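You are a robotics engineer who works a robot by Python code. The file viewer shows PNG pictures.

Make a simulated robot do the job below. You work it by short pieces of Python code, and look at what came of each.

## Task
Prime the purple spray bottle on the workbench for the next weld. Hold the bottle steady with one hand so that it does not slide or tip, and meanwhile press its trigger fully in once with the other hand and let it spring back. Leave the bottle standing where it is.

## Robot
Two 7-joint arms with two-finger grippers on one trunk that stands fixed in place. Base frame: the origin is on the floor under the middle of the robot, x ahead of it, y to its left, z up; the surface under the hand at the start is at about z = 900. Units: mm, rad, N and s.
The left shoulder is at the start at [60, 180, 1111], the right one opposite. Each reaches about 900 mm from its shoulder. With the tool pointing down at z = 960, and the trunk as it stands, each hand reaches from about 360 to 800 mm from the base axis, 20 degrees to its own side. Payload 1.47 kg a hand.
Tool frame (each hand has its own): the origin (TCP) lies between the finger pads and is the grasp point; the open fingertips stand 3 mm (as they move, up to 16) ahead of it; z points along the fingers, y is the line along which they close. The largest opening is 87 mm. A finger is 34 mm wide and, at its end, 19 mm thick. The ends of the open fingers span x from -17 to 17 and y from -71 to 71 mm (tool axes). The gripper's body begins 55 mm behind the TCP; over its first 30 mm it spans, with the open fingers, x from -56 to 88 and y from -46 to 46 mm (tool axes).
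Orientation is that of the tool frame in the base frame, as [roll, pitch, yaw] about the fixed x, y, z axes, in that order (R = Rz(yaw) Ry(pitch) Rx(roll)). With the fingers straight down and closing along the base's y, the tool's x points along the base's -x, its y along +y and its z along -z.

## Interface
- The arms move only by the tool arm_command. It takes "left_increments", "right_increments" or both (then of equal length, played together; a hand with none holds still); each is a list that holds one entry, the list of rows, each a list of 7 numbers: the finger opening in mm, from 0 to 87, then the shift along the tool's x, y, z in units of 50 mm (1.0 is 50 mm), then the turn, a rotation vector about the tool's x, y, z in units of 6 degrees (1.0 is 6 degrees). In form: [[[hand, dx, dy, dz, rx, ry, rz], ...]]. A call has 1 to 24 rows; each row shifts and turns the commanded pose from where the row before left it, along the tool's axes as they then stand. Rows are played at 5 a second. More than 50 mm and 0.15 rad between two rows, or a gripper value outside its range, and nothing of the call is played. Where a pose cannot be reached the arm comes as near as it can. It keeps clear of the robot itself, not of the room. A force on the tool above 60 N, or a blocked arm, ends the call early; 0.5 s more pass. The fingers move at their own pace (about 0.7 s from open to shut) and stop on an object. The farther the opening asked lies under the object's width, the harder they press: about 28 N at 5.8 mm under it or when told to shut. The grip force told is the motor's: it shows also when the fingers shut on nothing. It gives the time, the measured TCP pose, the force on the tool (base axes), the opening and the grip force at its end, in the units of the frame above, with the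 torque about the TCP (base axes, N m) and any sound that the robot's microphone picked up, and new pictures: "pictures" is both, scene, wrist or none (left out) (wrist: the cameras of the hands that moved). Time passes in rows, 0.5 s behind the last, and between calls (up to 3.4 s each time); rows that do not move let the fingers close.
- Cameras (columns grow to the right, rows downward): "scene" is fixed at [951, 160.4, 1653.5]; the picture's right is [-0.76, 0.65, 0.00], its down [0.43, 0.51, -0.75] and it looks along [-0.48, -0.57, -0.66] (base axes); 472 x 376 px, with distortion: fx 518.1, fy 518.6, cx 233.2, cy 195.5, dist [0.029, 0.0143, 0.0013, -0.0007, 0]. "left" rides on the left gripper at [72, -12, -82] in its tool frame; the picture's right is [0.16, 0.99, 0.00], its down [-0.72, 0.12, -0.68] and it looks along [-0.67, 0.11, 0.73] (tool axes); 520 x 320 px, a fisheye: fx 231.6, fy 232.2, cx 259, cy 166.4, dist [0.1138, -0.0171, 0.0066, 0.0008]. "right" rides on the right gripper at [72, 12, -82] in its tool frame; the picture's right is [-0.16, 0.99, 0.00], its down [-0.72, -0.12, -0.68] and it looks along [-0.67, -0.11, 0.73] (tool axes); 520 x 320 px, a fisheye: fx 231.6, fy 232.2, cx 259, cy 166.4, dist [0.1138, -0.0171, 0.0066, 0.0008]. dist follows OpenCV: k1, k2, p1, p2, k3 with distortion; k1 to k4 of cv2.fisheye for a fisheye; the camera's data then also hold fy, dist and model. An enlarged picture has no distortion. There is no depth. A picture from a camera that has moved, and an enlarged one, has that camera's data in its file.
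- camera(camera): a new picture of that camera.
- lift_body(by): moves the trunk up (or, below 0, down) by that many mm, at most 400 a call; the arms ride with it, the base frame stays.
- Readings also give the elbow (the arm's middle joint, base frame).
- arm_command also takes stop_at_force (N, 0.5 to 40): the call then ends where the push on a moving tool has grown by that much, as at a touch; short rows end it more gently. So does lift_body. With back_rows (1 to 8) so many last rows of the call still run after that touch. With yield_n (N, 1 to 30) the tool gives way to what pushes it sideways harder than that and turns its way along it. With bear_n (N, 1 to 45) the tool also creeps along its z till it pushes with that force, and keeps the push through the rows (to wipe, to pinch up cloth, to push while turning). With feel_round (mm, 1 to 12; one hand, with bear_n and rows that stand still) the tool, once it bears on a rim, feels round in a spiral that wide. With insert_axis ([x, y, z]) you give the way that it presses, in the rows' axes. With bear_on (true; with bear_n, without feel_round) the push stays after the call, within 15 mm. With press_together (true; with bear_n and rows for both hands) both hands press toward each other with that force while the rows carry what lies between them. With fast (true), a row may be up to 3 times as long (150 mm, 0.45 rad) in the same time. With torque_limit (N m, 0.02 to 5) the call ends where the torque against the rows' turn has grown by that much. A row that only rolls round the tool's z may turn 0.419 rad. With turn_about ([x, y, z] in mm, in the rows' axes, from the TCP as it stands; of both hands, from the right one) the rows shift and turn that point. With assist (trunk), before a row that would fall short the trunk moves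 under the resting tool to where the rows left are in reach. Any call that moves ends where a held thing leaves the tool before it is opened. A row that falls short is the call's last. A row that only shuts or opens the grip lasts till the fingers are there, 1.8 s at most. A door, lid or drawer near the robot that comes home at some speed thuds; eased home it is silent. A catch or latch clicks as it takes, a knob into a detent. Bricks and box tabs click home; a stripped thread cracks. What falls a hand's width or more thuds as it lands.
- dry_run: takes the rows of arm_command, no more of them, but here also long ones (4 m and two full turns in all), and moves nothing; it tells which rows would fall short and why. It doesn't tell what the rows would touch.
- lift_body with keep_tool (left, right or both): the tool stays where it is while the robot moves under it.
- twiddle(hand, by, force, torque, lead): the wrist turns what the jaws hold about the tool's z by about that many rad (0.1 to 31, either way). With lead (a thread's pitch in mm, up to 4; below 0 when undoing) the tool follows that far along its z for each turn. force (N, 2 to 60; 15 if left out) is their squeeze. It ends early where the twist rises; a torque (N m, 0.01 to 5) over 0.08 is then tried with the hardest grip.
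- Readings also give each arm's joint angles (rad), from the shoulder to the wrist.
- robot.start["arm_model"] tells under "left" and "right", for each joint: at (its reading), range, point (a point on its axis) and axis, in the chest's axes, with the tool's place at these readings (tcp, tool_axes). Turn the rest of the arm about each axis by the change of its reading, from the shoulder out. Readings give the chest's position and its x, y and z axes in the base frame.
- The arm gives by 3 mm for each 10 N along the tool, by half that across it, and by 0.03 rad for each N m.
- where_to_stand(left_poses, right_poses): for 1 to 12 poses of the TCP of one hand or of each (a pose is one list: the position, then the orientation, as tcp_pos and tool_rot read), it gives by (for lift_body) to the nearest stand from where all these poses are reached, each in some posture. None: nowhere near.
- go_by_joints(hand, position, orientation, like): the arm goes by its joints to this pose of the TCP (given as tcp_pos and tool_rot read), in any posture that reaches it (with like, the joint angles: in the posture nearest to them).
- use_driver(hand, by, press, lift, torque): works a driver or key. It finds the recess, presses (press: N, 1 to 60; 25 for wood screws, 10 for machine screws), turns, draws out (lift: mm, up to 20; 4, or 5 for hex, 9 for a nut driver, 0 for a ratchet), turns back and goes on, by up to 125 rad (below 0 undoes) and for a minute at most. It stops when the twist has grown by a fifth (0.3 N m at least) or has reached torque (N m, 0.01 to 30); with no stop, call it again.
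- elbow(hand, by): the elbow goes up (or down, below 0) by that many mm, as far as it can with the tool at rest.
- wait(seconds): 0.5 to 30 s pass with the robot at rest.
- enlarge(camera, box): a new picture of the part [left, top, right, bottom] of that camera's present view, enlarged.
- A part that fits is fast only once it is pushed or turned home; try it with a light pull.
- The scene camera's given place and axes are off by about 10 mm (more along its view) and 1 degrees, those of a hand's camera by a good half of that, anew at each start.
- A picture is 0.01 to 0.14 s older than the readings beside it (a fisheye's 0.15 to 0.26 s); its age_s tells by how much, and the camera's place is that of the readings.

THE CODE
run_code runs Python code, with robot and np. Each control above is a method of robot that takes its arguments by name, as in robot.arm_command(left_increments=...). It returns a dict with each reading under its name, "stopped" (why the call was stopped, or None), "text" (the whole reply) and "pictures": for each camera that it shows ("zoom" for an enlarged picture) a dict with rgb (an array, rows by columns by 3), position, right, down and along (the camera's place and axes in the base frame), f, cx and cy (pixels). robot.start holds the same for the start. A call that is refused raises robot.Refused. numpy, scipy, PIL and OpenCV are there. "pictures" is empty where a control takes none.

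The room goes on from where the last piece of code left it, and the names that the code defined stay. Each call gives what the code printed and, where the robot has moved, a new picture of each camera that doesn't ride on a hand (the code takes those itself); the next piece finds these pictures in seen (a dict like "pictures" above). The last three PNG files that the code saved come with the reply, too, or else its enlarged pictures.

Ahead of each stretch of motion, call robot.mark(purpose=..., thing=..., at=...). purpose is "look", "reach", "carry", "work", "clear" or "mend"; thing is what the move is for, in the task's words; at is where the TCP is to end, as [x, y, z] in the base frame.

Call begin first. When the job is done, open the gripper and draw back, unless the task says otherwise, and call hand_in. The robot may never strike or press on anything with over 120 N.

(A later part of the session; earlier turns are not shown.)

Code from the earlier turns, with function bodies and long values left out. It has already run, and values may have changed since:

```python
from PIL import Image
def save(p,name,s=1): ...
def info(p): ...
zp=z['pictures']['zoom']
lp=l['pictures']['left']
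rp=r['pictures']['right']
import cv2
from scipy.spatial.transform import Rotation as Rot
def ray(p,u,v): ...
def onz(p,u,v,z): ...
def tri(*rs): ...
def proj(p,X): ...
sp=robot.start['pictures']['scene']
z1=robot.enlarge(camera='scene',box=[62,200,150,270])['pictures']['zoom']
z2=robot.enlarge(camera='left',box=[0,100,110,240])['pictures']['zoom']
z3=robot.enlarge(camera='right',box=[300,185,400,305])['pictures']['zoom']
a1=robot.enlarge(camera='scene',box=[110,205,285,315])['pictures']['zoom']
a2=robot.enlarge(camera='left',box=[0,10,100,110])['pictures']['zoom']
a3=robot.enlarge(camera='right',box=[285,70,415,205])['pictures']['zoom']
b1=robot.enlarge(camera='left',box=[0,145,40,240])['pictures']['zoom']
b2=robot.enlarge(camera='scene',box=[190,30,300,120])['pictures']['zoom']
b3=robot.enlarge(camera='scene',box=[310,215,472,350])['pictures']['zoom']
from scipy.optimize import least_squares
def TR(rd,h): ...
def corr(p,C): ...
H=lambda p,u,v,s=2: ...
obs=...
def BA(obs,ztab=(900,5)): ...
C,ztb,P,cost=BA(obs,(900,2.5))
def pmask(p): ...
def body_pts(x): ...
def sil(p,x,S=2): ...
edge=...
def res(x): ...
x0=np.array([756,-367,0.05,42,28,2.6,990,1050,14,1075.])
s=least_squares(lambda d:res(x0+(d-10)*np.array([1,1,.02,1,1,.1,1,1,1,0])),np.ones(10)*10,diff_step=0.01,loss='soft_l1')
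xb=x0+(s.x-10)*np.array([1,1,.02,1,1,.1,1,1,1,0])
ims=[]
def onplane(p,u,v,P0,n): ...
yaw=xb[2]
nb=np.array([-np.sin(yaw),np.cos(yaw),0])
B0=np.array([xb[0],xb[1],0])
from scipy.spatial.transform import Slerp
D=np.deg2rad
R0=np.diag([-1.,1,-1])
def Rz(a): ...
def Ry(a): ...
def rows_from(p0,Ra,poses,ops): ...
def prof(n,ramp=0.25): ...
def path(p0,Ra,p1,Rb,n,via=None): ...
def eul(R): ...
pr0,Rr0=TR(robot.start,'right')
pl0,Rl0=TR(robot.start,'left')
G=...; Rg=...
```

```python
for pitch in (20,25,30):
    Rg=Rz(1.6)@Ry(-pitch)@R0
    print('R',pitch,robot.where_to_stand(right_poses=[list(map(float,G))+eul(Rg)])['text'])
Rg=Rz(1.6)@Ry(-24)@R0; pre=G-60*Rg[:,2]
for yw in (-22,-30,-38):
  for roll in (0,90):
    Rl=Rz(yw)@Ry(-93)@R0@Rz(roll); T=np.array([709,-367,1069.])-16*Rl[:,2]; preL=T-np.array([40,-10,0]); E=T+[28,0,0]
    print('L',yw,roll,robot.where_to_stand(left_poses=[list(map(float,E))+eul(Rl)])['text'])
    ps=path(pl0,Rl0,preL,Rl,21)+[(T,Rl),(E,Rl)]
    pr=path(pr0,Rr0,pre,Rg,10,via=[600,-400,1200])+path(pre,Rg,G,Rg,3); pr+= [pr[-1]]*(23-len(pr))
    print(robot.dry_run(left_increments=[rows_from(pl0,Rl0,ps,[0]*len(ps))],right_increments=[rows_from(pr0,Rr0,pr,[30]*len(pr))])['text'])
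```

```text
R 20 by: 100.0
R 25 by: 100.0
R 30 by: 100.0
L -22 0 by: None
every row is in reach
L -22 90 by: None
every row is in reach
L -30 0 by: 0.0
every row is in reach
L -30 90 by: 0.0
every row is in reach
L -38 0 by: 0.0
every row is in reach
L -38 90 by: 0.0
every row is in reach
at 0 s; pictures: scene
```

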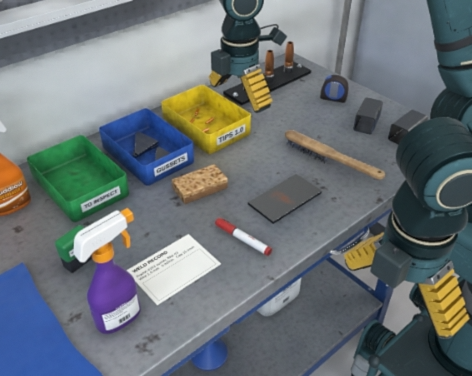

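```python
Rg=Rz(1.6)@Ry(-23)@R0; G=np.array([761,-366.5,1110.]); pre=G-62*Rg[:,2]
ps=path(pr0,Rr0,pre,Rg,15,via=[620,-385,1205])
ops=np.linspace(84,62,15)
rows=rows_from(pr0,Rr0,ps,ops); print(np.abs(np.array(rows)[:,1:]).max(0))
robot.mark(purpose='reach',thing='purple spray bottle',at=[float(v) for v in G])
rd=robot.arm_command(right_increments=[rows],pictures='both'); print(rd['text'])
cmdR=(pre.copy(),Rg.copy())
r2=robot.camera(camera='right')['pictures']['right']; r2['cam']=2; save(r2,'r.png',2)
s2=robot.enlarge(camera='scene',box=[30,140,190,280])['pictures']['zoom']; s2['cam']=0; save(s2,'z1.png',2)
print(proj(corr(r2,C),np.array([[712.2,-367.9,1127.5],[778.2,-366,1126.8]]))*2)
```

```text
[0.763 0.299 0.216 0.004 0.34  0.023]
t: 3.5
left_tcp_pos: [558.4, 6.8, 1167.5]
left_tool_rot: [-3.14, 0.001, -3.14]
left_wrist_force: [0.6, -0.7, -0.4]
left_ft_torque: [-0.02, -0.02, 0.03]
left_opening: 87.0
left_grasp_force: 0.0
left_joint angles: [-0.45, 0.597, 0.016, 1.401, -0.332, 1.318, 0.578]
left_elbow: [273.2, 176.8, 1410.3]
right_tcp_pos: [737.0, -368.2, 1168.3]
right_tool_rot: [3.141, 0.4, -3.114]
right_wrist_force: [0.0, -0.2, 0.2]
right_ft_torque: [-0.01, 0.02, 0.0]
right_opening: 63.5
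right_grasp_force: 3.4
right_joint angles: [0.187, 0.747, 0.056, 0.808, -0.312, 1.143, -0.188]
right_elbow: [331.2, -306.5, 1323.1]
right joints allow a turn about the tool's z of: [3.491, -2.967]
trunk travel left (down, up): [-111.0, 119.0]
chest position: [29.8, -0.8, 1111.2]
chest axes: [[1.0, 0.0, 0.0], [0.0, 1.0, 0.0001], [0.0, -0.0001, 1.0]]
[[512.687 139.009]
 [544.37  286.233]]
at 4 s; pictures: scene, r.png, z1.png
```

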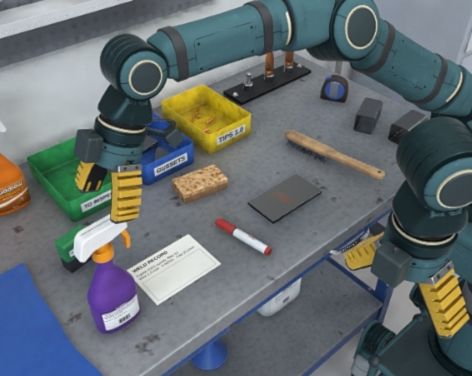

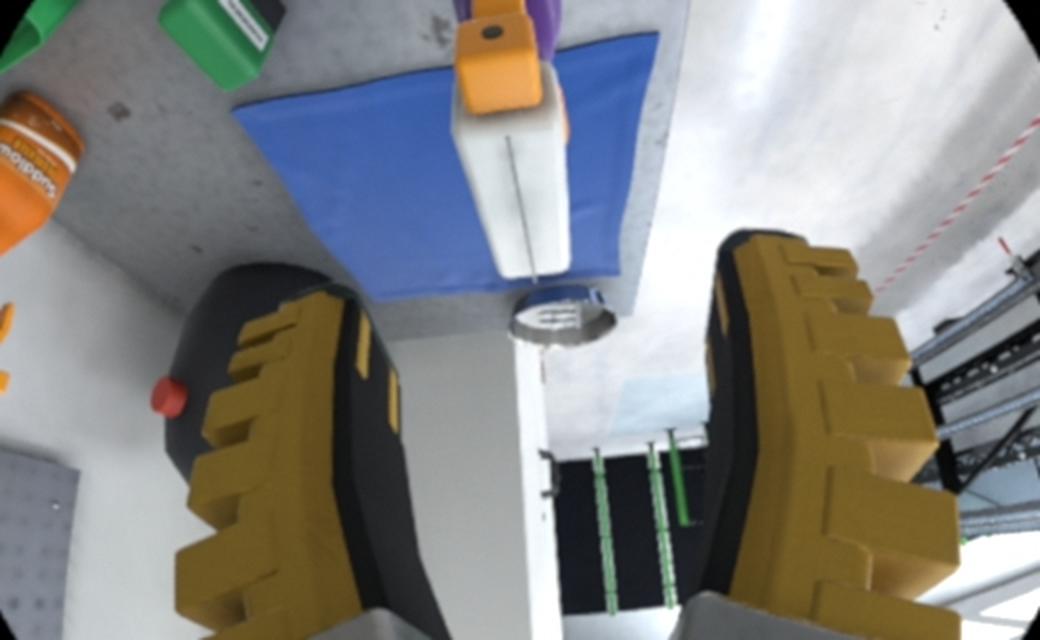

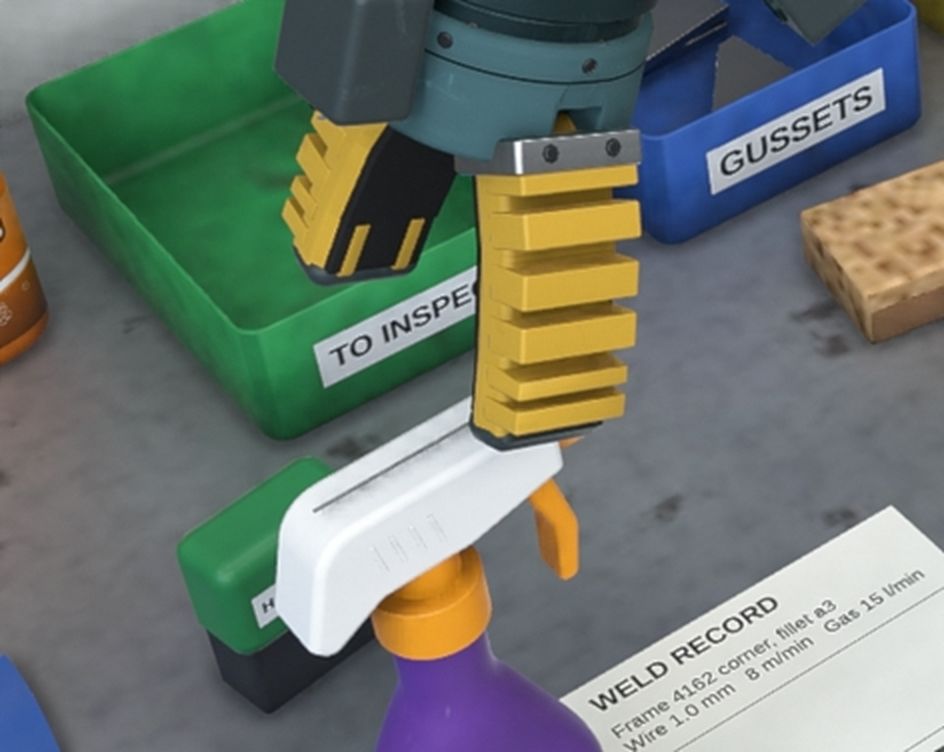

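```python
r3=robot.enlarge(camera='right',box=[205,0,315,150])['pictures']['zoom']; r3['cam']=2; save(r3,'z1.png',2)
r4=robot.enlarge(camera='right',box=[110,100,450,230])['pictures']['zoom']; r4['cam']=2; save(r4,'z2.png',2)
s3=robot.enlarge(camera='scene',box=[66,155,156,230])['pictures']['zoom']; s3['cam']=0; save(s3,'z3.png',2)
```

```text
at 4 s; pictures: z1.png, z2.png, z3.png
```

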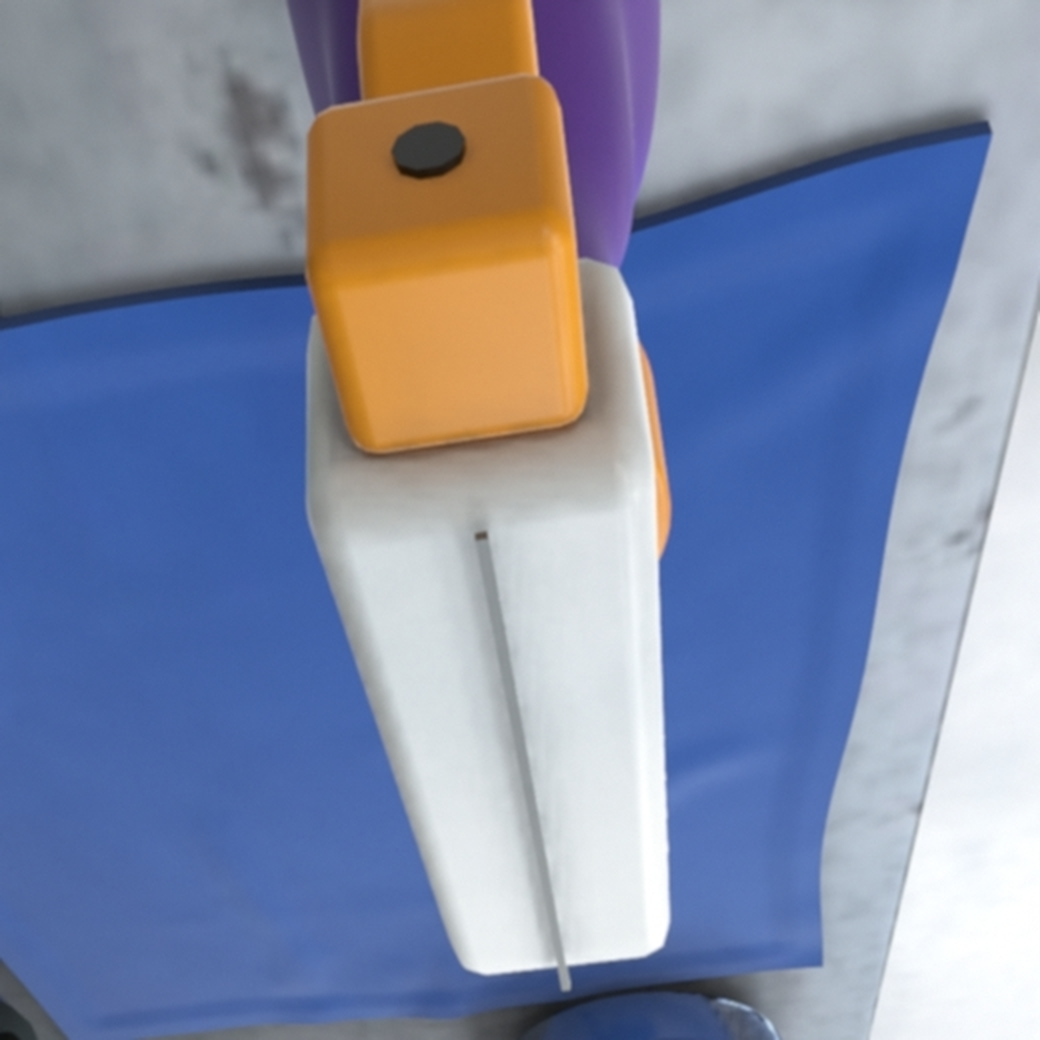

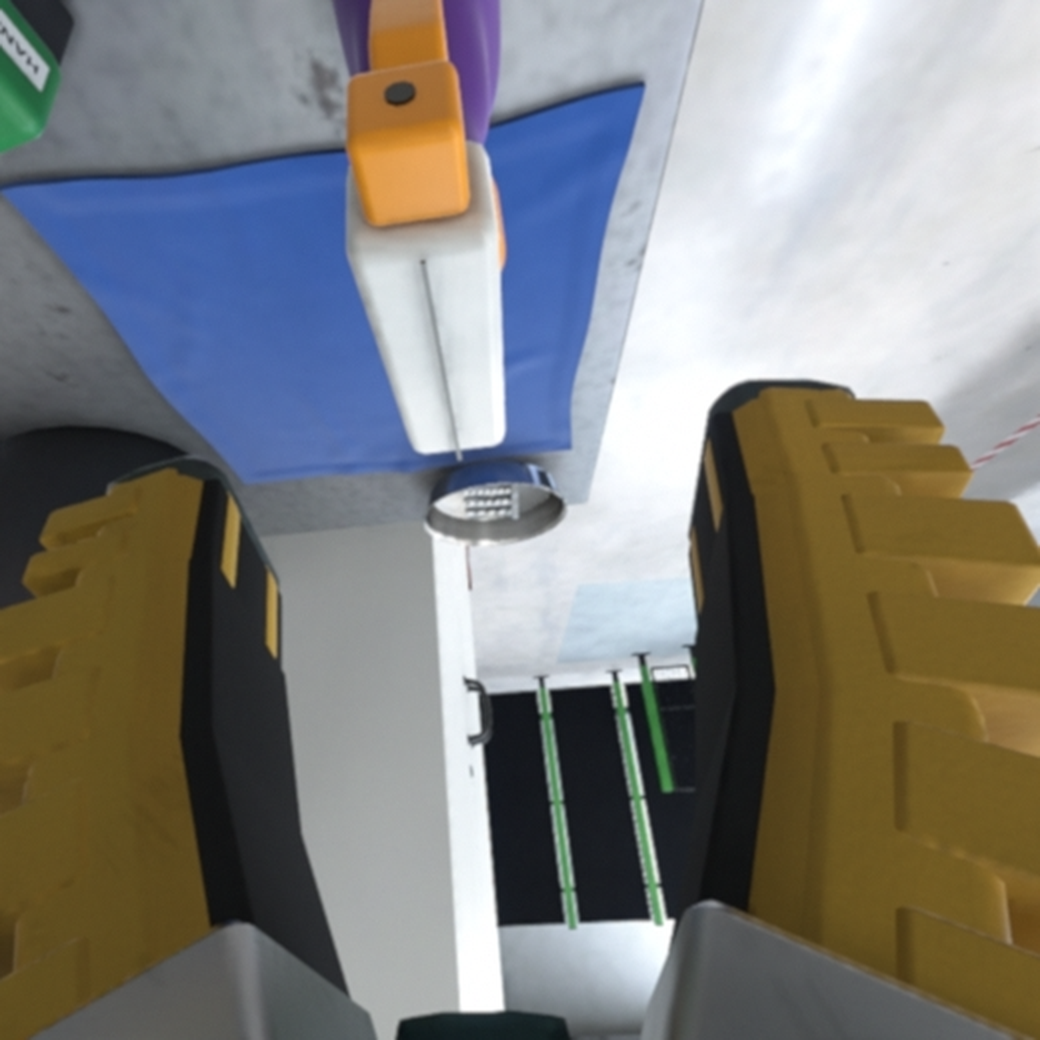

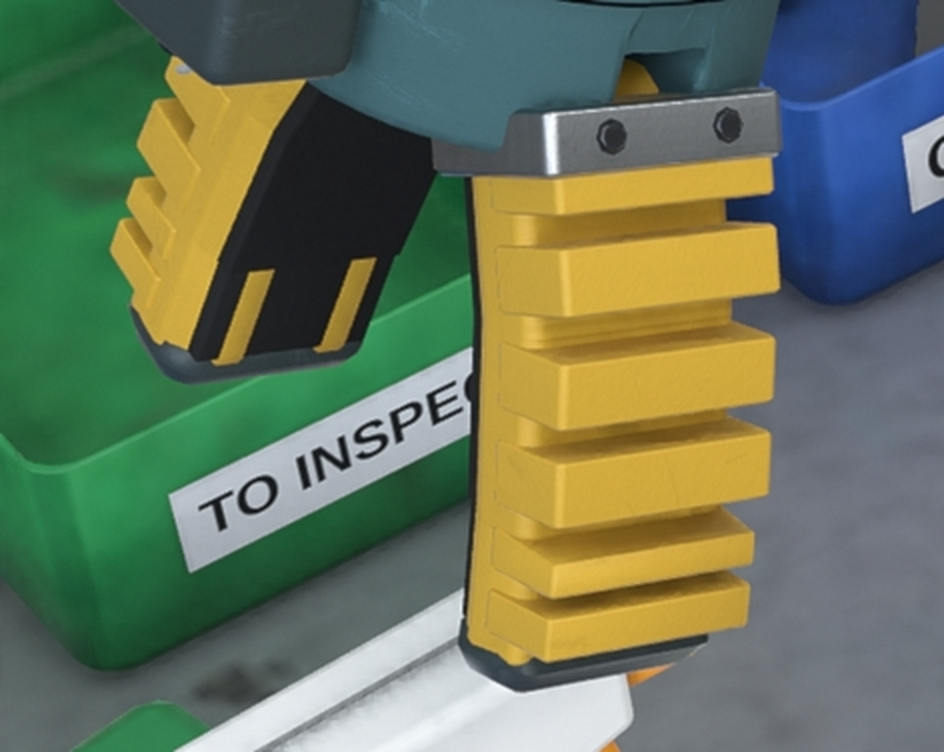

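```python
obs['seamR'].append(H(r3,566,990))
obs['seamF']=[H(z1,620,141),H(r3,481,538)]
obs['cloth'].append(H(r2,233,110))
obs['cloth2']=[H(z3,656,308),H(r3,992,132)]
pR,RR=TR(rd,'right')
fo=[(H(r4,235,506),1,-1,1),(H(r4,228,578),1,-1,0),(H(r4,272,579),-1,-1,1),(H(r4,272,651),-1,-1,0),
(H(r4,707,450),1,1,1),(H(r4,718,521),1,1,0),(H(r4,693,535),-1,1,1),(H(r4,702,605),-1,1,0),
(H(s3,260,271),-1,-1,0),(H(s3,227,363),-1,-1,1),(H(s3,363,259),1,-1,0),(H(s3,329,349),1,-1,1)]
def BA2(obs,ztab=(900,5)):
    names=list(obs); X0=np.array([tri(*[ray(*o) for o in obs[n]])[0] for n in names])
    def f(x):
        C=x[:18].reshape(3,6); zt=x[18]; F=x[19:24]; X=x[24:].reshape(-1,3); r=[]
        def add(P,p,u,v):
            o,d=ray(corr(p,C),u,v); L=np.linalg.norm(P-o); r.extend(np.cross(P-o,d)/(0.3+0.001*L))
        for n,P in zip(names,X):
            for o in obs[n]: add(P,*o)
            if n[0]=='C': r.append((P[2]-zt)/0.3)
        for o,sx,sy,k in fo: add(pR+RR@np.array([sx*F[0],sy*F[1+2*k],F[2+2*k]]),*o)
        r.append((zt-ztab[0])/ztab[1])
        for i,s in enumerate((1,.55,.55)):
            r+=list(C[i,:3]/(7*s))+list(C[i,3:]/(0.012*s))
        return np.array(r)
    s=least_squares(f,np.r_[np.zeros(18),905,10,32,-10,38,8,X0.ravel()],x_scale='jac')
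    print(s.x[19:24])
    return s.x[:18].reshape(3,6),s.x[18],dict(zip(names,s.x[24:].reshape(-1,3))),s.cost
for zt in ((900,50),(900,5)):
    C,ztb,P,cost=BA2(obs,zt); print(C,ztb,cost)
    for n in ('g1','g4','h1','h4','seamR','seamF','tipN'): print(n,P[n].round(1))
    print(np.linalg.norm(P['C1']-P['C2']),np.linalg.norm(P['C3']-P['C2']))
d=P['seamR']-P['seamF']; yaw=np.arctan2(d[1],d[0]); print(np.rad2deg(yaw))
nb=np.array([-np.sin(yaw),np.cos(yaw),0]); B0=P['seamR']
for name,p,u,v,off in [('tip',z1,714,510,6),('knee',z1,727,408,6),('top',z1,683,318,6),('nozzle',z1,767,208,8),('nozzletop',z1,750,135,8),('tail',z1,225,665,11),
  ('tipL',b1,318,213,6),('kneeL',b1,135,290,6),('kneeLback',b1,160,326,6),('tailL',b1,578,680,11),('collartopL',b1,360,505,17),('collarbotL',b1,500,402,17),('headbotL',b1,300,588,13)]:
    print(name,onplane(corr(p,C),u/2,v/2,B0+nb*off,nb).round(1))
```

```text
[  8.696  33.293 -18.937  36.506  -3.472]
[[ -1.397  -6.841 -11.056   0.003   0.007   0.001]
 [ -6.341   3.587  -0.215   0.007   0.     -0.001]
 [ -4.687   1.454   9.273   0.     -0.007  -0.003]] 914.338783312045 15.416563326937759
g1 [ 772.1 -358.2 1123.7]
g4 [ 754.3 -358.1 1123.9]
h1 [ 769.8 -358.6 1112.2]
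h4 [ 751.8 -358.6 1112.3]
seamR [ 780.8 -370.6 1133.5]
seamF [ 715.  -371.  1135.9]
tipN [ 715.2 -363.5 1068.5]
104.55094100733656 146.1525517608863
[  8.721  33.397 -15.424  36.622   0.096]
[[ -1.983  -5.228 -12.351   0.001   0.007   0.001]
 [ -5.131   2.462   2.024   0.007   0.001   0.001]
 [ -4.619  -0.935  11.576   0.001  -0.008  -0.002]] 909.5898613313788 18.13994264178643
g1 [ 773.6 -358.2 1120.1]
g4 [ 755.8 -358.  1120.4]
h1 [ 771.3 -358.5 1108.6]
h4 [ 753.3 -358.6 1108.7]
seamR [ 782.3 -370.6 1130. ]
seamF [ 716.4 -370.9 1132.4]
tipN [ 716.6 -363.4 1064.6]
104.93617694946556 146.79736682401855
0.2367465599432227
tip [ 715.9 -364.9 1062.4]
knee [ 711.  -364.9 1080.6]
top [ 715.1 -364.9 1101.7]
nozzle [ 700.4 -363.  1115.6]
nozzletop [ 701.1 -363.  1130.2]
tail [ 792.6 -359.6 1089.7]
tipL [ 716.3 -364.9 1063.1]
kneeL [ 713.  -364.9 1082.4]
kneeLback [ 718.5 -364.9 1083.9]
tailL [ 794.5 -359.6 1090.8]
collartopL [ 746.1 -353.8 1091.8]
collarbotL [ 745.7 -353.8 1072.3]
headbotL [ 753.9 -357.8 1101.3]
at 4 s; pictures: none, as the robot has not moved
```

```python
Gm=np.array([764,-370.5,1113.]); Rg2=Rz(0.5)@Ry(-23)@R0
G2=cmdR[0]+(Gm-pR)
ps=path(cmdR[0],cmdR[1],G2,Rg2,7)
robot.mark(purpose='reach',thing='purple spray bottle',at=[float(v) for v in Gm])
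rd2=robot.arm_command(right_increments=[rows_from(*cmdR,ps,[62,62,58,54,50,46,42])]); print(rd2['text'])
cmdR=(G2.copy(),Rg2.copy())
r5=robot.camera(camera='right')['pictures']['right']; r5['cam']=2; save(r5,'r.png',2)
s5=robot.enlarge(camera='scene',box=[40,170,170,290])['pictures']['zoom']; s5['cam']=0; save(s5,'z1.png',2)
b5=robot.enlarge(camera='left',box=[0,145,40,240])['pictures']['zoom']; b5['cam']=1; save(b5,'z2.png',2)
print(proj(corr(r5,C),np.array([P['seamF'],P['seamR']]))*2)
```

```text
t: 5.3
left_tcp_pos: [558.3, 6.9, 1167.6]
left_tool_rot: [-3.14, 0.001, -3.14]
left_wrist_force: [0.3, 0.0, -0.3]
left_ft_torque: [-0.02, -0.01, 0.02]
left_opening: 87.0
left_grasp_force: 0.1
left_joint angles: [-0.45, 0.597, 0.016, 1.401, -0.332, 1.318, 0.578]
left_elbow: [273.2, 176.8, 1410.3]
right_tcp_pos: [763.0, -369.3, 1112.7]
right_tool_rot: [-3.141, 0.398, -3.126]
right_wrist_force: [-0.2, -0.3, 0.8]
right_ft_torque: [0.04, 0.02, 0.01]
right_opening: 43.4
right_grasp_force: 4.5
right_joint angles: [0.202, 0.867, 0.047, 0.738, -0.311, 1.087, -0.183]
right_elbow: [355.4, -306.5, 1287.6]
right joints allow a turn about the tool's z of: [3.491, -2.967]
trunk travel left (down, up): [-111.0, 119.0]
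chest position: [29.7, -0.7, 1111.2]
chest axes: [[1.0, 0.0, 0.0001], [0.0, 1.0, 0.0], [-0.0001, 0.0, 1.0]]
[[490.052 321.551]
 [543.83  430.021]]
at 5 s; pictures: scene, r.png, z1.png, z2.png
```

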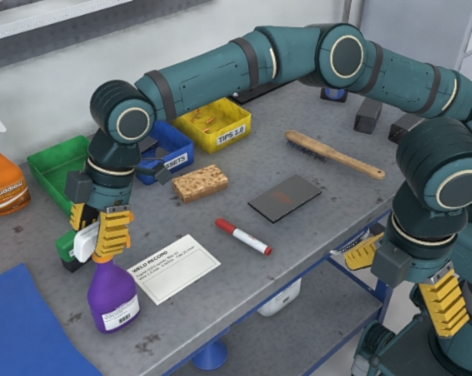

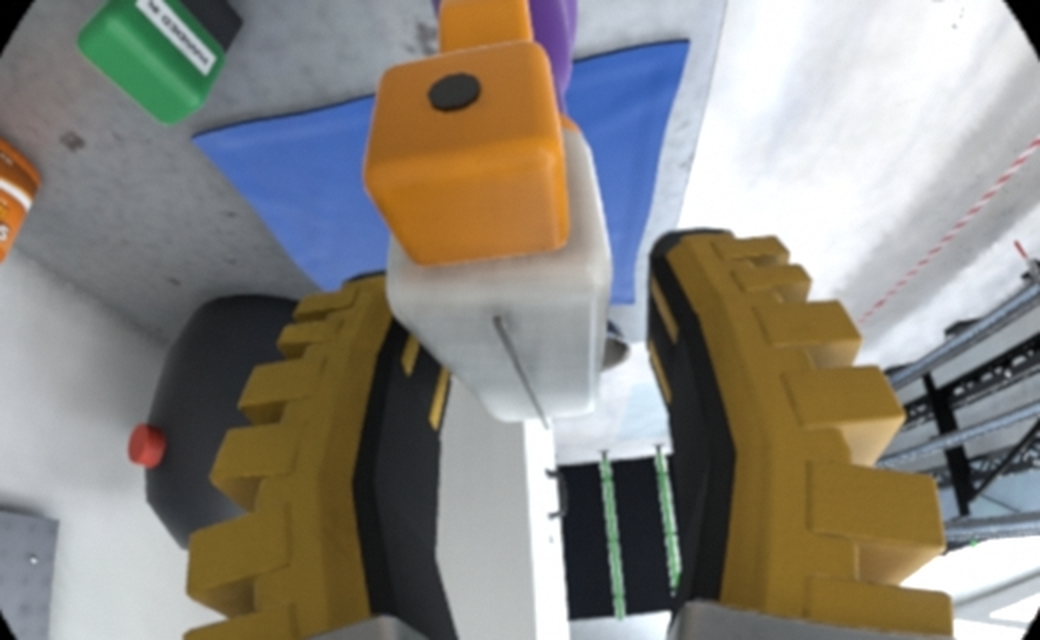

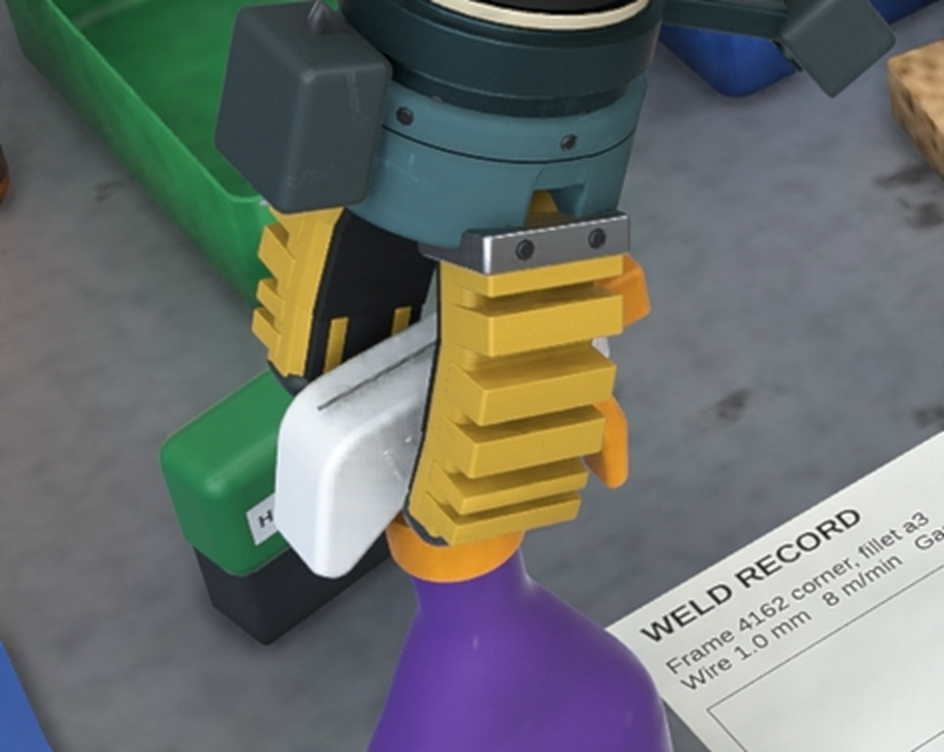

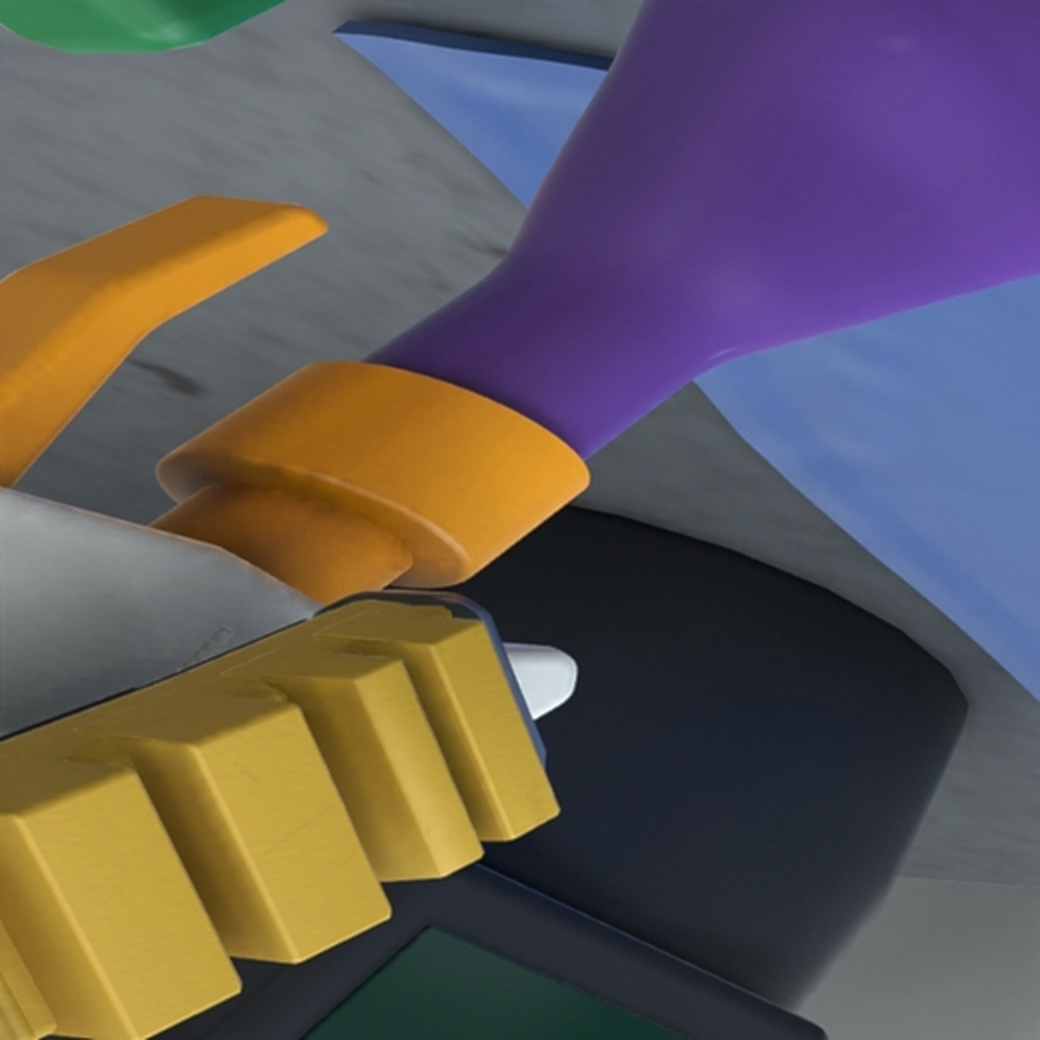

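```python
robot.mark(purpose='work',thing='purple spray bottle (hold it steady)',at=[763.,-370.,1110.])
g=cmdR[0]+[0,-0.5,0]
ps=[(g,cmdR[1])]*7+[(g+[0,0,-1.5],cmdR[1]),(g+[0,0,-3],cmdR[1])]
rd3=robot.arm_command(right_increments=[rows_from(*cmdR,ps,[34,28,22,12,12,12,12,12,12])]); print(rd3['text'])
cmdR=(ps[-1][0].copy(),cmdR[1])
r6=robot.camera(camera='right')['pictures']['right']; r6['cam']=2; save(r6,'r.png',2)
s6=robot.enlarge(camera='scene',box=[40,190,190,350])['pictures']['zoom']; s6['cam']=0; save(s6,'z1.png',2)
b6=robot.enlarge(camera='left',box=[0,145,40,240])['pictures']['zoom']; b6['cam']=1; save(b6,'z2.png',2)
```

```text
t: 8.3
left_tcp_pos: [558.4, 6.8, 1167.1]
left_tool_rot: [-3.14, 0.001, -3.14]
left_wrist_force: [0.4, 0.5, -0.2]
left_ft_torque: [-0.02, -0.02, -0.01]
left_opening: 87.0
left_grasp_force: 0.0
left_joint angles: [-0.45, 0.597, 0.016, 1.401, -0.332, 1.318, 0.578]
left_elbow: [273.2, 176.8, 1410.3]
right_tcp_pos: [762.0, -370.2, 1113.9]
right_tool_rot: [-3.136, 0.405, -3.131]
right_wrist_force: [0.5, -0.7, 9.0]
right_ft_torque: [-0.01, 0.16, 0.04]
right_opening: 17.9
right_grasp_force: 28.0
right_joint angles: [0.201, 0.862, 0.044, 0.747, -0.312, 1.079, -0.18]
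right_elbow: [354.2, -304.4, 1289.0]
right joints allow a turn about the tool's z of: [3.491, -2.967]
trunk travel left (down, up): [-111.0, 119.0]
chest position: [29.2, 0.4, 1110.6]
chest axes: [[1.0, 0.0, 0.0006], [0.0, 1.0, -0.0003], [-0.0006, 0.0003, 1.0]]
at 8 s; pictures: scene, r.png, z1.png, z2.png
```

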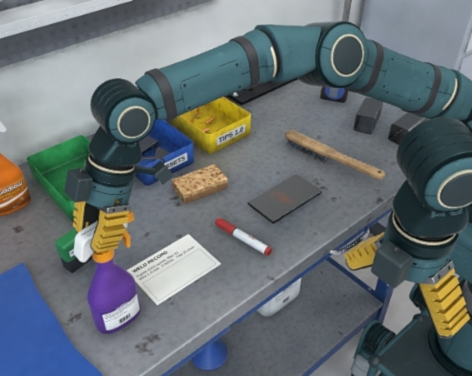

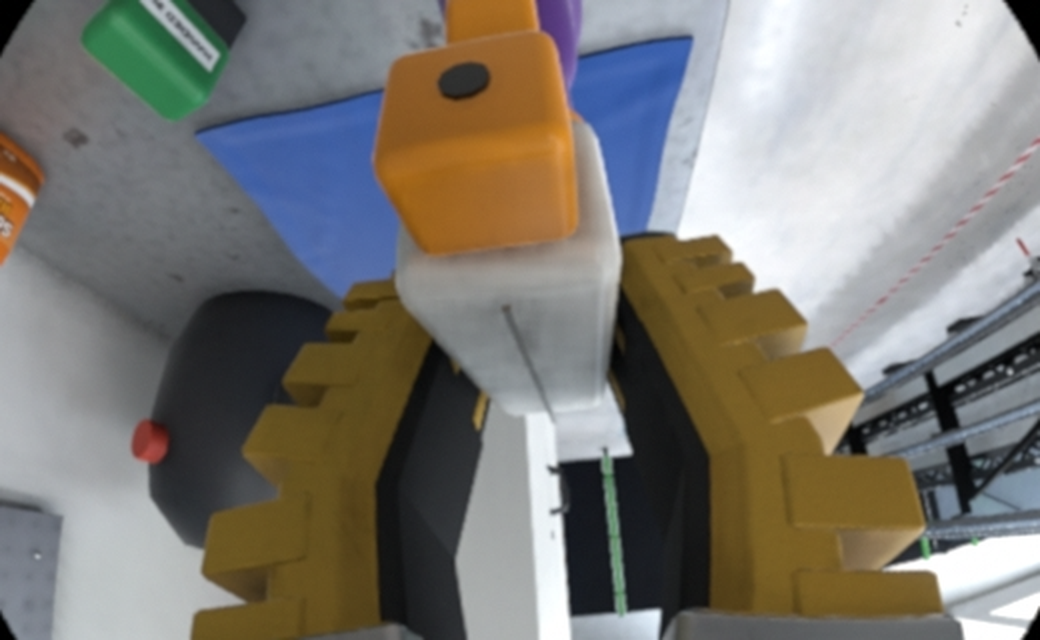

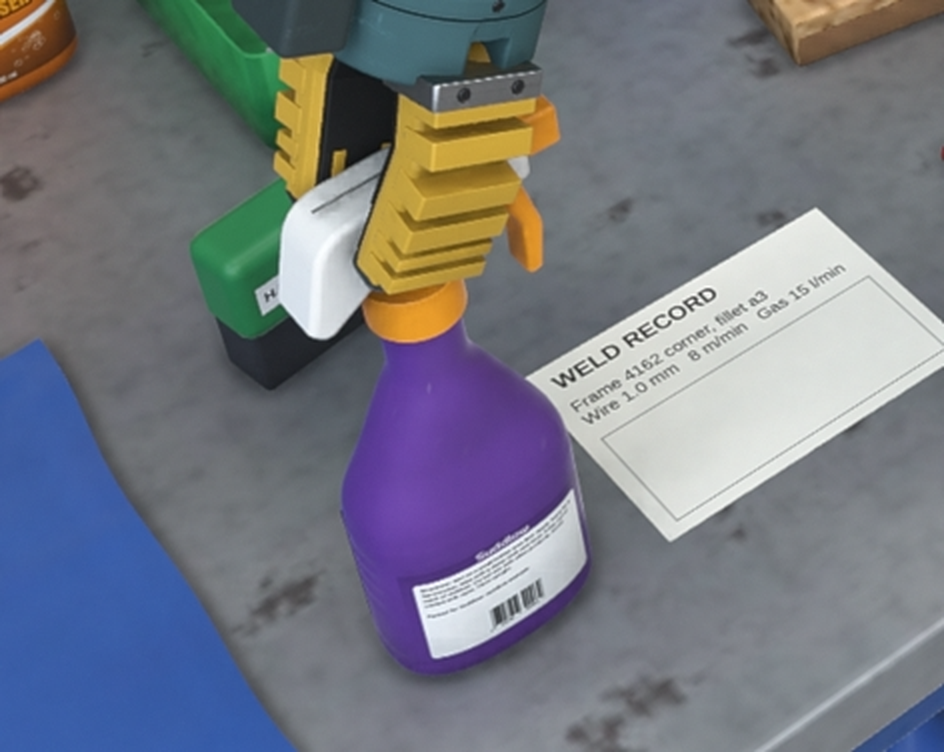

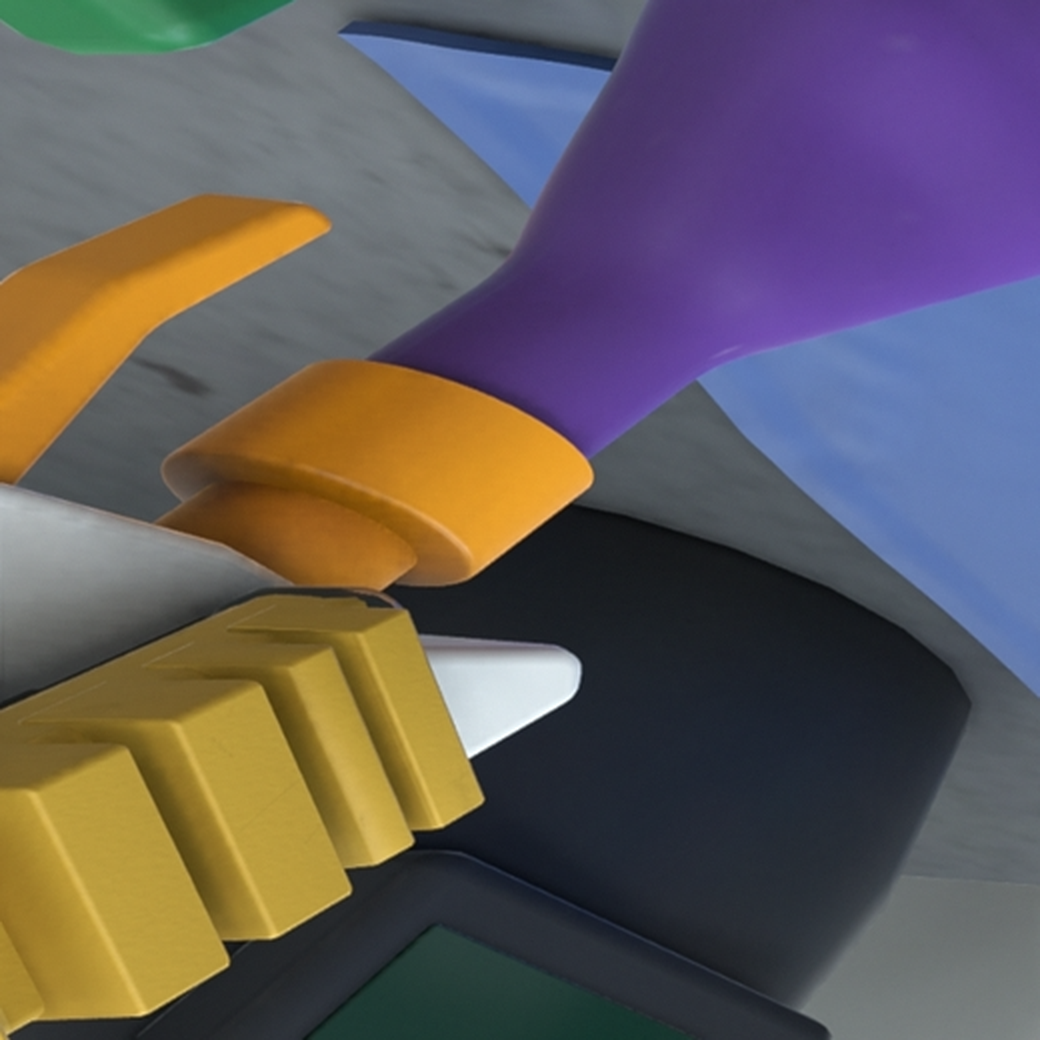

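```python
am=robot.start['arm_model']['left']; ch=np.array(robot.start['chest position'])
def fk(q,full=False):
    T=np.eye(4); pts=[];axs=[]
    for i in range(7):
        a=np.array(am['axis'][i]); p=np.array(am['point'][i]); pts.append(T[:3,:3]@p+T[:3,3]+ch); axs.append(T[:3,:3]@a)
        M=np.eye(4); M[:3,:3]=Rot.from_rotvec(a*(q[i]-am['at'][i])).as_matrix(); M[:3,3]=p-M[:3,:3]@p; T=T@M
    p=T[:3,:3]@np.array(am['tcp'])+T[:3,3]+ch; R=T[:3,:3]@np.array(am['tool_axes']).T
    return (p,R,pts,axs) if full else (p,R)
def track(q,poses):
    out=[];q=np.array(q,float)
    for P_,R_ in poses:
        for it in range(60):
            p,R,pts,axs=fk(q,True)
            J=np.array([np.r_[np.cross(a,p-o)/300,a] for o,a in zip(pts,axs)]).T
            e=np.r_[(P_-p)/300,Rot.from_matrix(R_@R.T).as_rotvec()]
            if np.linalg.norm(e)<1e-4:break
            e*=min(1,0.02/np.linalg.norm(e))
            q=q+J.T@np.linalg.solve(J@J.T+1e-4*np.eye(6),e)
        out.append(np.r_[q,fk(q,True)[2][3]])
    return np.array(out)
np.set_printoptions(precision=2,suppress=True,linewidth=150)
for yw in (-25,-32):
    Rl=Rz(yw)@Ry(-88)@R0; T=np.array([711,-370,1060.])-16*Rl[:,2]; preL=T-35*Rl[:,2]; E=T+[30,0,0]
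    ps=path(pl0,Rl0,preL,Rl,18)+[(T,Rl),(E,Rl)]
    print(track(am['at'],ps))
    d=robot.dry_run(left_increments=[rows_from(pl0,Rl0,ps,[0]*len(ps))]); print(d)
```

```text
[[  -0.45    0.6     0.02    1.41   -0.34    1.3     0.58  270.94  177.99 1410.08]
 [  -0.46    0.6     0.02    1.42   -0.35    1.25    0.59  269.89  175.4  1410.8 ]
 [  -0.49    0.6     0.02    1.45   -0.38    1.18    0.62  268.35  170.75 1411.78]
 [  -0.52    0.61    0.01    1.48   -0.42    1.07    0.65  266.62  163.39 1412.68]
 [  -0.56    0.62   -0.      1.52   -0.48    0.93    0.71  264.98  151.99 1413.  ]
 [  -0.61    0.64   -0.03    1.55   -0.56    0.79    0.79  263.56  137.62 1412.33]
 [  -0.68    0.68   -0.08    1.57   -0.66    0.66    0.89  261.52  119.12 1410.59]
 [  -0.76    0.72   -0.17    1.59   -0.76    0.52    1.01  257.38   94.75 1407.47]
 [  -0.88    0.78   -0.3     1.59   -0.88    0.37    1.17  248.57   61.65 1401.9 ]
 [  -1.03    0.88   -0.5     1.59   -0.99    0.21    1.38  230.17   14.07 1389.91]
 [  -1.23    1.07   -0.81    1.57   -0.98   -0.01    1.58  196.68  -54.48 1357.49]
 [  -1.35    1.31   -1.07    1.53   -0.79   -0.19    1.64  168.2  -114.47 1301.03]
 [  -1.41    1.51   -1.23    1.47   -0.58   -0.28    1.65  154.69 -149.88 1240.6 ]
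 [  -1.42    1.7    -1.37    1.4    -0.38   -0.31    1.66  151.01 -168.62 1180.11]
 [  -1.41    1.84   -1.48    1.32   -0.22   -0.31    1.66  154.16 -173.85 1133.54]
 [  -1.38    1.94   -1.58    1.25   -0.1    -0.28    1.67  159.93 -172.82 1100.87]
 [  -1.36    2.     -1.65    1.21   -0.03   -0.26    1.67  165.02 -170.24 1081.64]
 [  -1.35    2.02   -1.68    1.19    0.     -0.25    1.67  167.01 -169.03 1075.32]
 [  -1.22    2.     -1.73    0.97    0.01   -0.16    1.66  209.79 -153.14 1078.04]
 [  -1.09    1.98   -1.78    0.78    0.02   -0.09    1.65  249.16 -132.61 1080.32]]
{'stopped': None, 'text': 'every row is in reach', 'every row is in reach': '', 'pictures': {}}
[[  -0.45    0.59    0.02    1.41   -0.34    1.3     0.58  270.95  178.13 1410.07]
 [  -0.46    0.6     0.02    1.42   -0.35    1.25    0.59  269.95  175.95 1410.77]
 [  -0.48    0.6     0.02    1.45   -0.37    1.17    0.61  268.51  172.05 1411.71]
 [  -0.51    0.6     0.02    1.48   -0.41    1.06    0.63  266.97  165.87 1412.56]
 [  -0.54    0.62    0.01    1.52   -0.47    0.92    0.68  265.74  156.24 1412.83]
 [  -0.59    0.64   -0.01    1.55   -0.54    0.77    0.74  264.99  143.91 1412.16]
 [  -0.64    0.66   -0.06    1.58   -0.63    0.63    0.82  263.96  127.66 1410.52]
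 [  -0.72    0.7    -0.13    1.6    -0.73    0.48    0.93  261.16  105.59 1407.8 ]
 [  -0.83    0.76   -0.27    1.61   -0.84    0.32    1.07  253.69   74.03 1403.26]
 [  -1.      0.86   -0.49    1.61   -0.92    0.13    1.25  235.73   25.39 1392.91]
 [  -1.19    1.04   -0.79    1.59   -0.84   -0.1     1.37  206.24  -41.3  1364.05]
 [  -1.3     1.23   -0.99    1.56   -0.65   -0.27    1.37  184.98  -95.08 1318.86]
 [  -1.34    1.41   -1.12    1.51   -0.45   -0.38    1.35  174.02 -130.83 1268.9 ]
 [  -1.36    1.58   -1.23    1.43   -0.24   -0.44    1.32  170.15 -153.47 1217.  ]
 [  -1.36    1.7    -1.32    1.36   -0.07   -0.47    1.29  171.52 -163.38 1176.03]
 [  -1.34    1.79   -1.38    1.3     0.05   -0.47    1.27  174.99 -166.5  1146.79]
 [  -1.33    1.84   -1.43    1.26    0.13   -0.47    1.25  178.21 -166.77 1129.39]
 [  -1.33    1.86   -1.44    1.24    0.16   -0.46    1.24  179.49 -166.58 1123.64]
 [  -1.21    1.87   -1.49    1.02    0.19   -0.36    1.21  217.62 -151.14 1114.72]
 [  -1.09    1.87   -1.53    0.84    0.21   -0.29    1.19  254.5  -130.83 1109.  ]]
{'stopped': None, 'text': 'every row is in reach', 'every row is in reach': '', 'pictures': {}}
at 8 s; pictures: scene
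```

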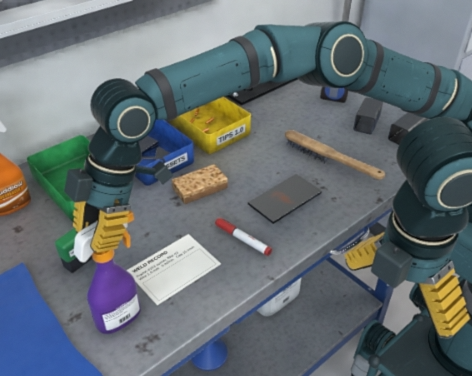

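```python
q0=np.array(am['at'])
def ik(P_,R_,q5):
    def f(q):
        p,R=fk(q); return np.r_[(P_-p)/300,Rot.from_matrix(R_@R.T).as_rotvec(),q[4]-q5]
    return least_squares(f,[-0.8,1.0,0,1.2,q5,-0.6,0.3]).x
Rl=Rz(-27)@Ry(-88)@R0; T=np.array([711,-370,1060.])-16*Rl[:,2]; preL=T-35*Rl[:,2]; E=T+[30,0,0]
for q5 in (-0.33,0,0.2):
    q1=ik(preL,Rl,q5); print(q1,fk(q1,True)[2][3])
q1=ik(preL,Rl,-0.15)
ps=[fk(q0+(q1-q0)*s) for s in prof(20)]
ps=[(p,Rot.from_matrix(R).as_matrix()) for p,R in ps]
for (p,R),t in zip(ps+[(T,Rl),(E,Rl)],track(q0,ps+[(T,Rl),(E,Rl)])): print(p.round(0),R[:,2],t)
```

```text
[-0.16  2.13  1.86  1.21 -0.33 -0.86 -2.11] [365.38  36.76 968.72]
[-0.2   1.65  1.11  1.21 -0.   -0.95 -1.46] [ 407.56   65.24 1105.07]
[-0.38  1.43  0.66  1.21  0.2  -0.92 -1.07] [ 389.66   39.57 1186.49]
[ 561.    0. 1165.] [ 0.01 -0.01 -1.  ] [  -0.45    0.61    0.02    1.4    -0.33    1.3     0.56  273.99  176.38 1407.89]
[ 565.  -18. 1156.] [ 0.02 -0.05 -1.  ] [  -0.44    0.63    0.05    1.4    -0.32    1.26    0.51  280.2   171.6  1403.22]
[ 570.  -49. 1142.] [ 0.04 -0.11 -0.99] [  -0.44    0.67    0.09    1.39   -0.32    1.18    0.43  290.31  163.95 1395.01]
[ 574.  -92. 1123.] [ 0.07 -0.2  -0.98] [  -0.42    0.73    0.15    1.38   -0.3     1.08    0.32  303.98  153.93 1382.6 ]
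[ 575. -146. 1103.] [ 0.08 -0.32 -0.94] [  -0.41    0.81    0.24    1.37   -0.29    0.94    0.18  320.74  142.25 1365.11]
[ 571. -204. 1086.] [ 0.09 -0.46 -0.88] [  -0.38    0.89    0.34    1.36   -0.28    0.79    0.03  338.31  130.89 1343.64]
[ 564. -257. 1076.] [ 0.09 -0.6  -0.8 ] [  -0.35    0.97    0.44    1.34   -0.28    0.64   -0.11  354.67  121.07 1320.03]
[ 556. -305. 1073.] [ 0.1  -0.72 -0.69] [  -0.33    1.06    0.55    1.33   -0.29    0.5    -0.25  369.51  112.49 1294.42]
[ 550. -346. 1075.] [ 0.11 -0.82 -0.56] [  -0.3     1.15    0.66    1.32   -0.32    0.35   -0.38  382.27  104.62 1267.38]
[ 546. -379. 1082.] [ 0.14 -0.89 -0.42] [  -0.28    1.24    0.75    1.31   -0.36    0.2    -0.48  392.17   96.88 1240.43]
[ 548. -403. 1092.] [ 0.2  -0.94 -0.29] [  -0.27    1.31    0.83    1.29   -0.42    0.04   -0.56  398.41   88.62 1216.51]
[ 555. -418. 1102.] [ 0.28 -0.95 -0.16] [  -0.27    1.37    0.86    1.28   -0.46   -0.12   -0.6   400.33   79.23 1200.62]
[ 569. -424. 1110.] [ 0.38 -0.92 -0.05] [  -0.3     1.39    0.83    1.27   -0.46   -0.3    -0.62  397.92   68.14 1196.63]
[ 587. -420. 1114.] [ 0.5  -0.87  0.03] [  -0.34    1.38    0.76    1.25   -0.37   -0.48   -0.66  393.02   56.42 1199.8 ]
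[ 610. -408. 1110.] [ 0.63 -0.78  0.07] [  -0.38    1.38    0.69    1.24   -0.23   -0.63   -0.74  388.25   46.18 1202.81]
[ 631. -391. 1100.] [ 0.73 -0.68  0.06] [  -0.4     1.38    0.64    1.23   -0.07   -0.75   -0.82  385.08   39.06 1203.51]
[ 647. -373. 1086.] [ 0.81 -0.58  0.04] [  -0.42    1.39    0.6     1.22    0.06   -0.83   -0.9   383.56   34.98 1202.6 ]
[ 658. -359. 1074.] [ 0.86 -0.51  0.  ] [  -0.42    1.39    0.58    1.21    0.16   -0.87   -0.95  383.01   32.86 1201.16]
[ 664. -350. 1065.] [ 0.88 -0.47 -0.03] [  -0.43    1.39    0.57    1.21    0.22   -0.9    -0.99  382.9    31.89 1199.95]
[ 666. -347. 1062.] [ 0.89 -0.45 -0.03] [  -0.43    1.4     0.57    1.21    0.24   -0.91   -1.    382.91   31.62 1199.48]
[ 697. -363. 1061.] [ 0.89 -0.45 -0.03] [  -0.47    1.48    0.56    0.99    0.25   -0.78   -1.04  377.16    8.54 1175.52]
[ 727. -363. 1061.] [ 0.89 -0.45 -0.03] [  -0.48    1.54    0.55    0.8     0.26   -0.66   -1.06  373.32   -4.48 1155.38]
at 8 s; pictures: none, as the robot has not moved
```

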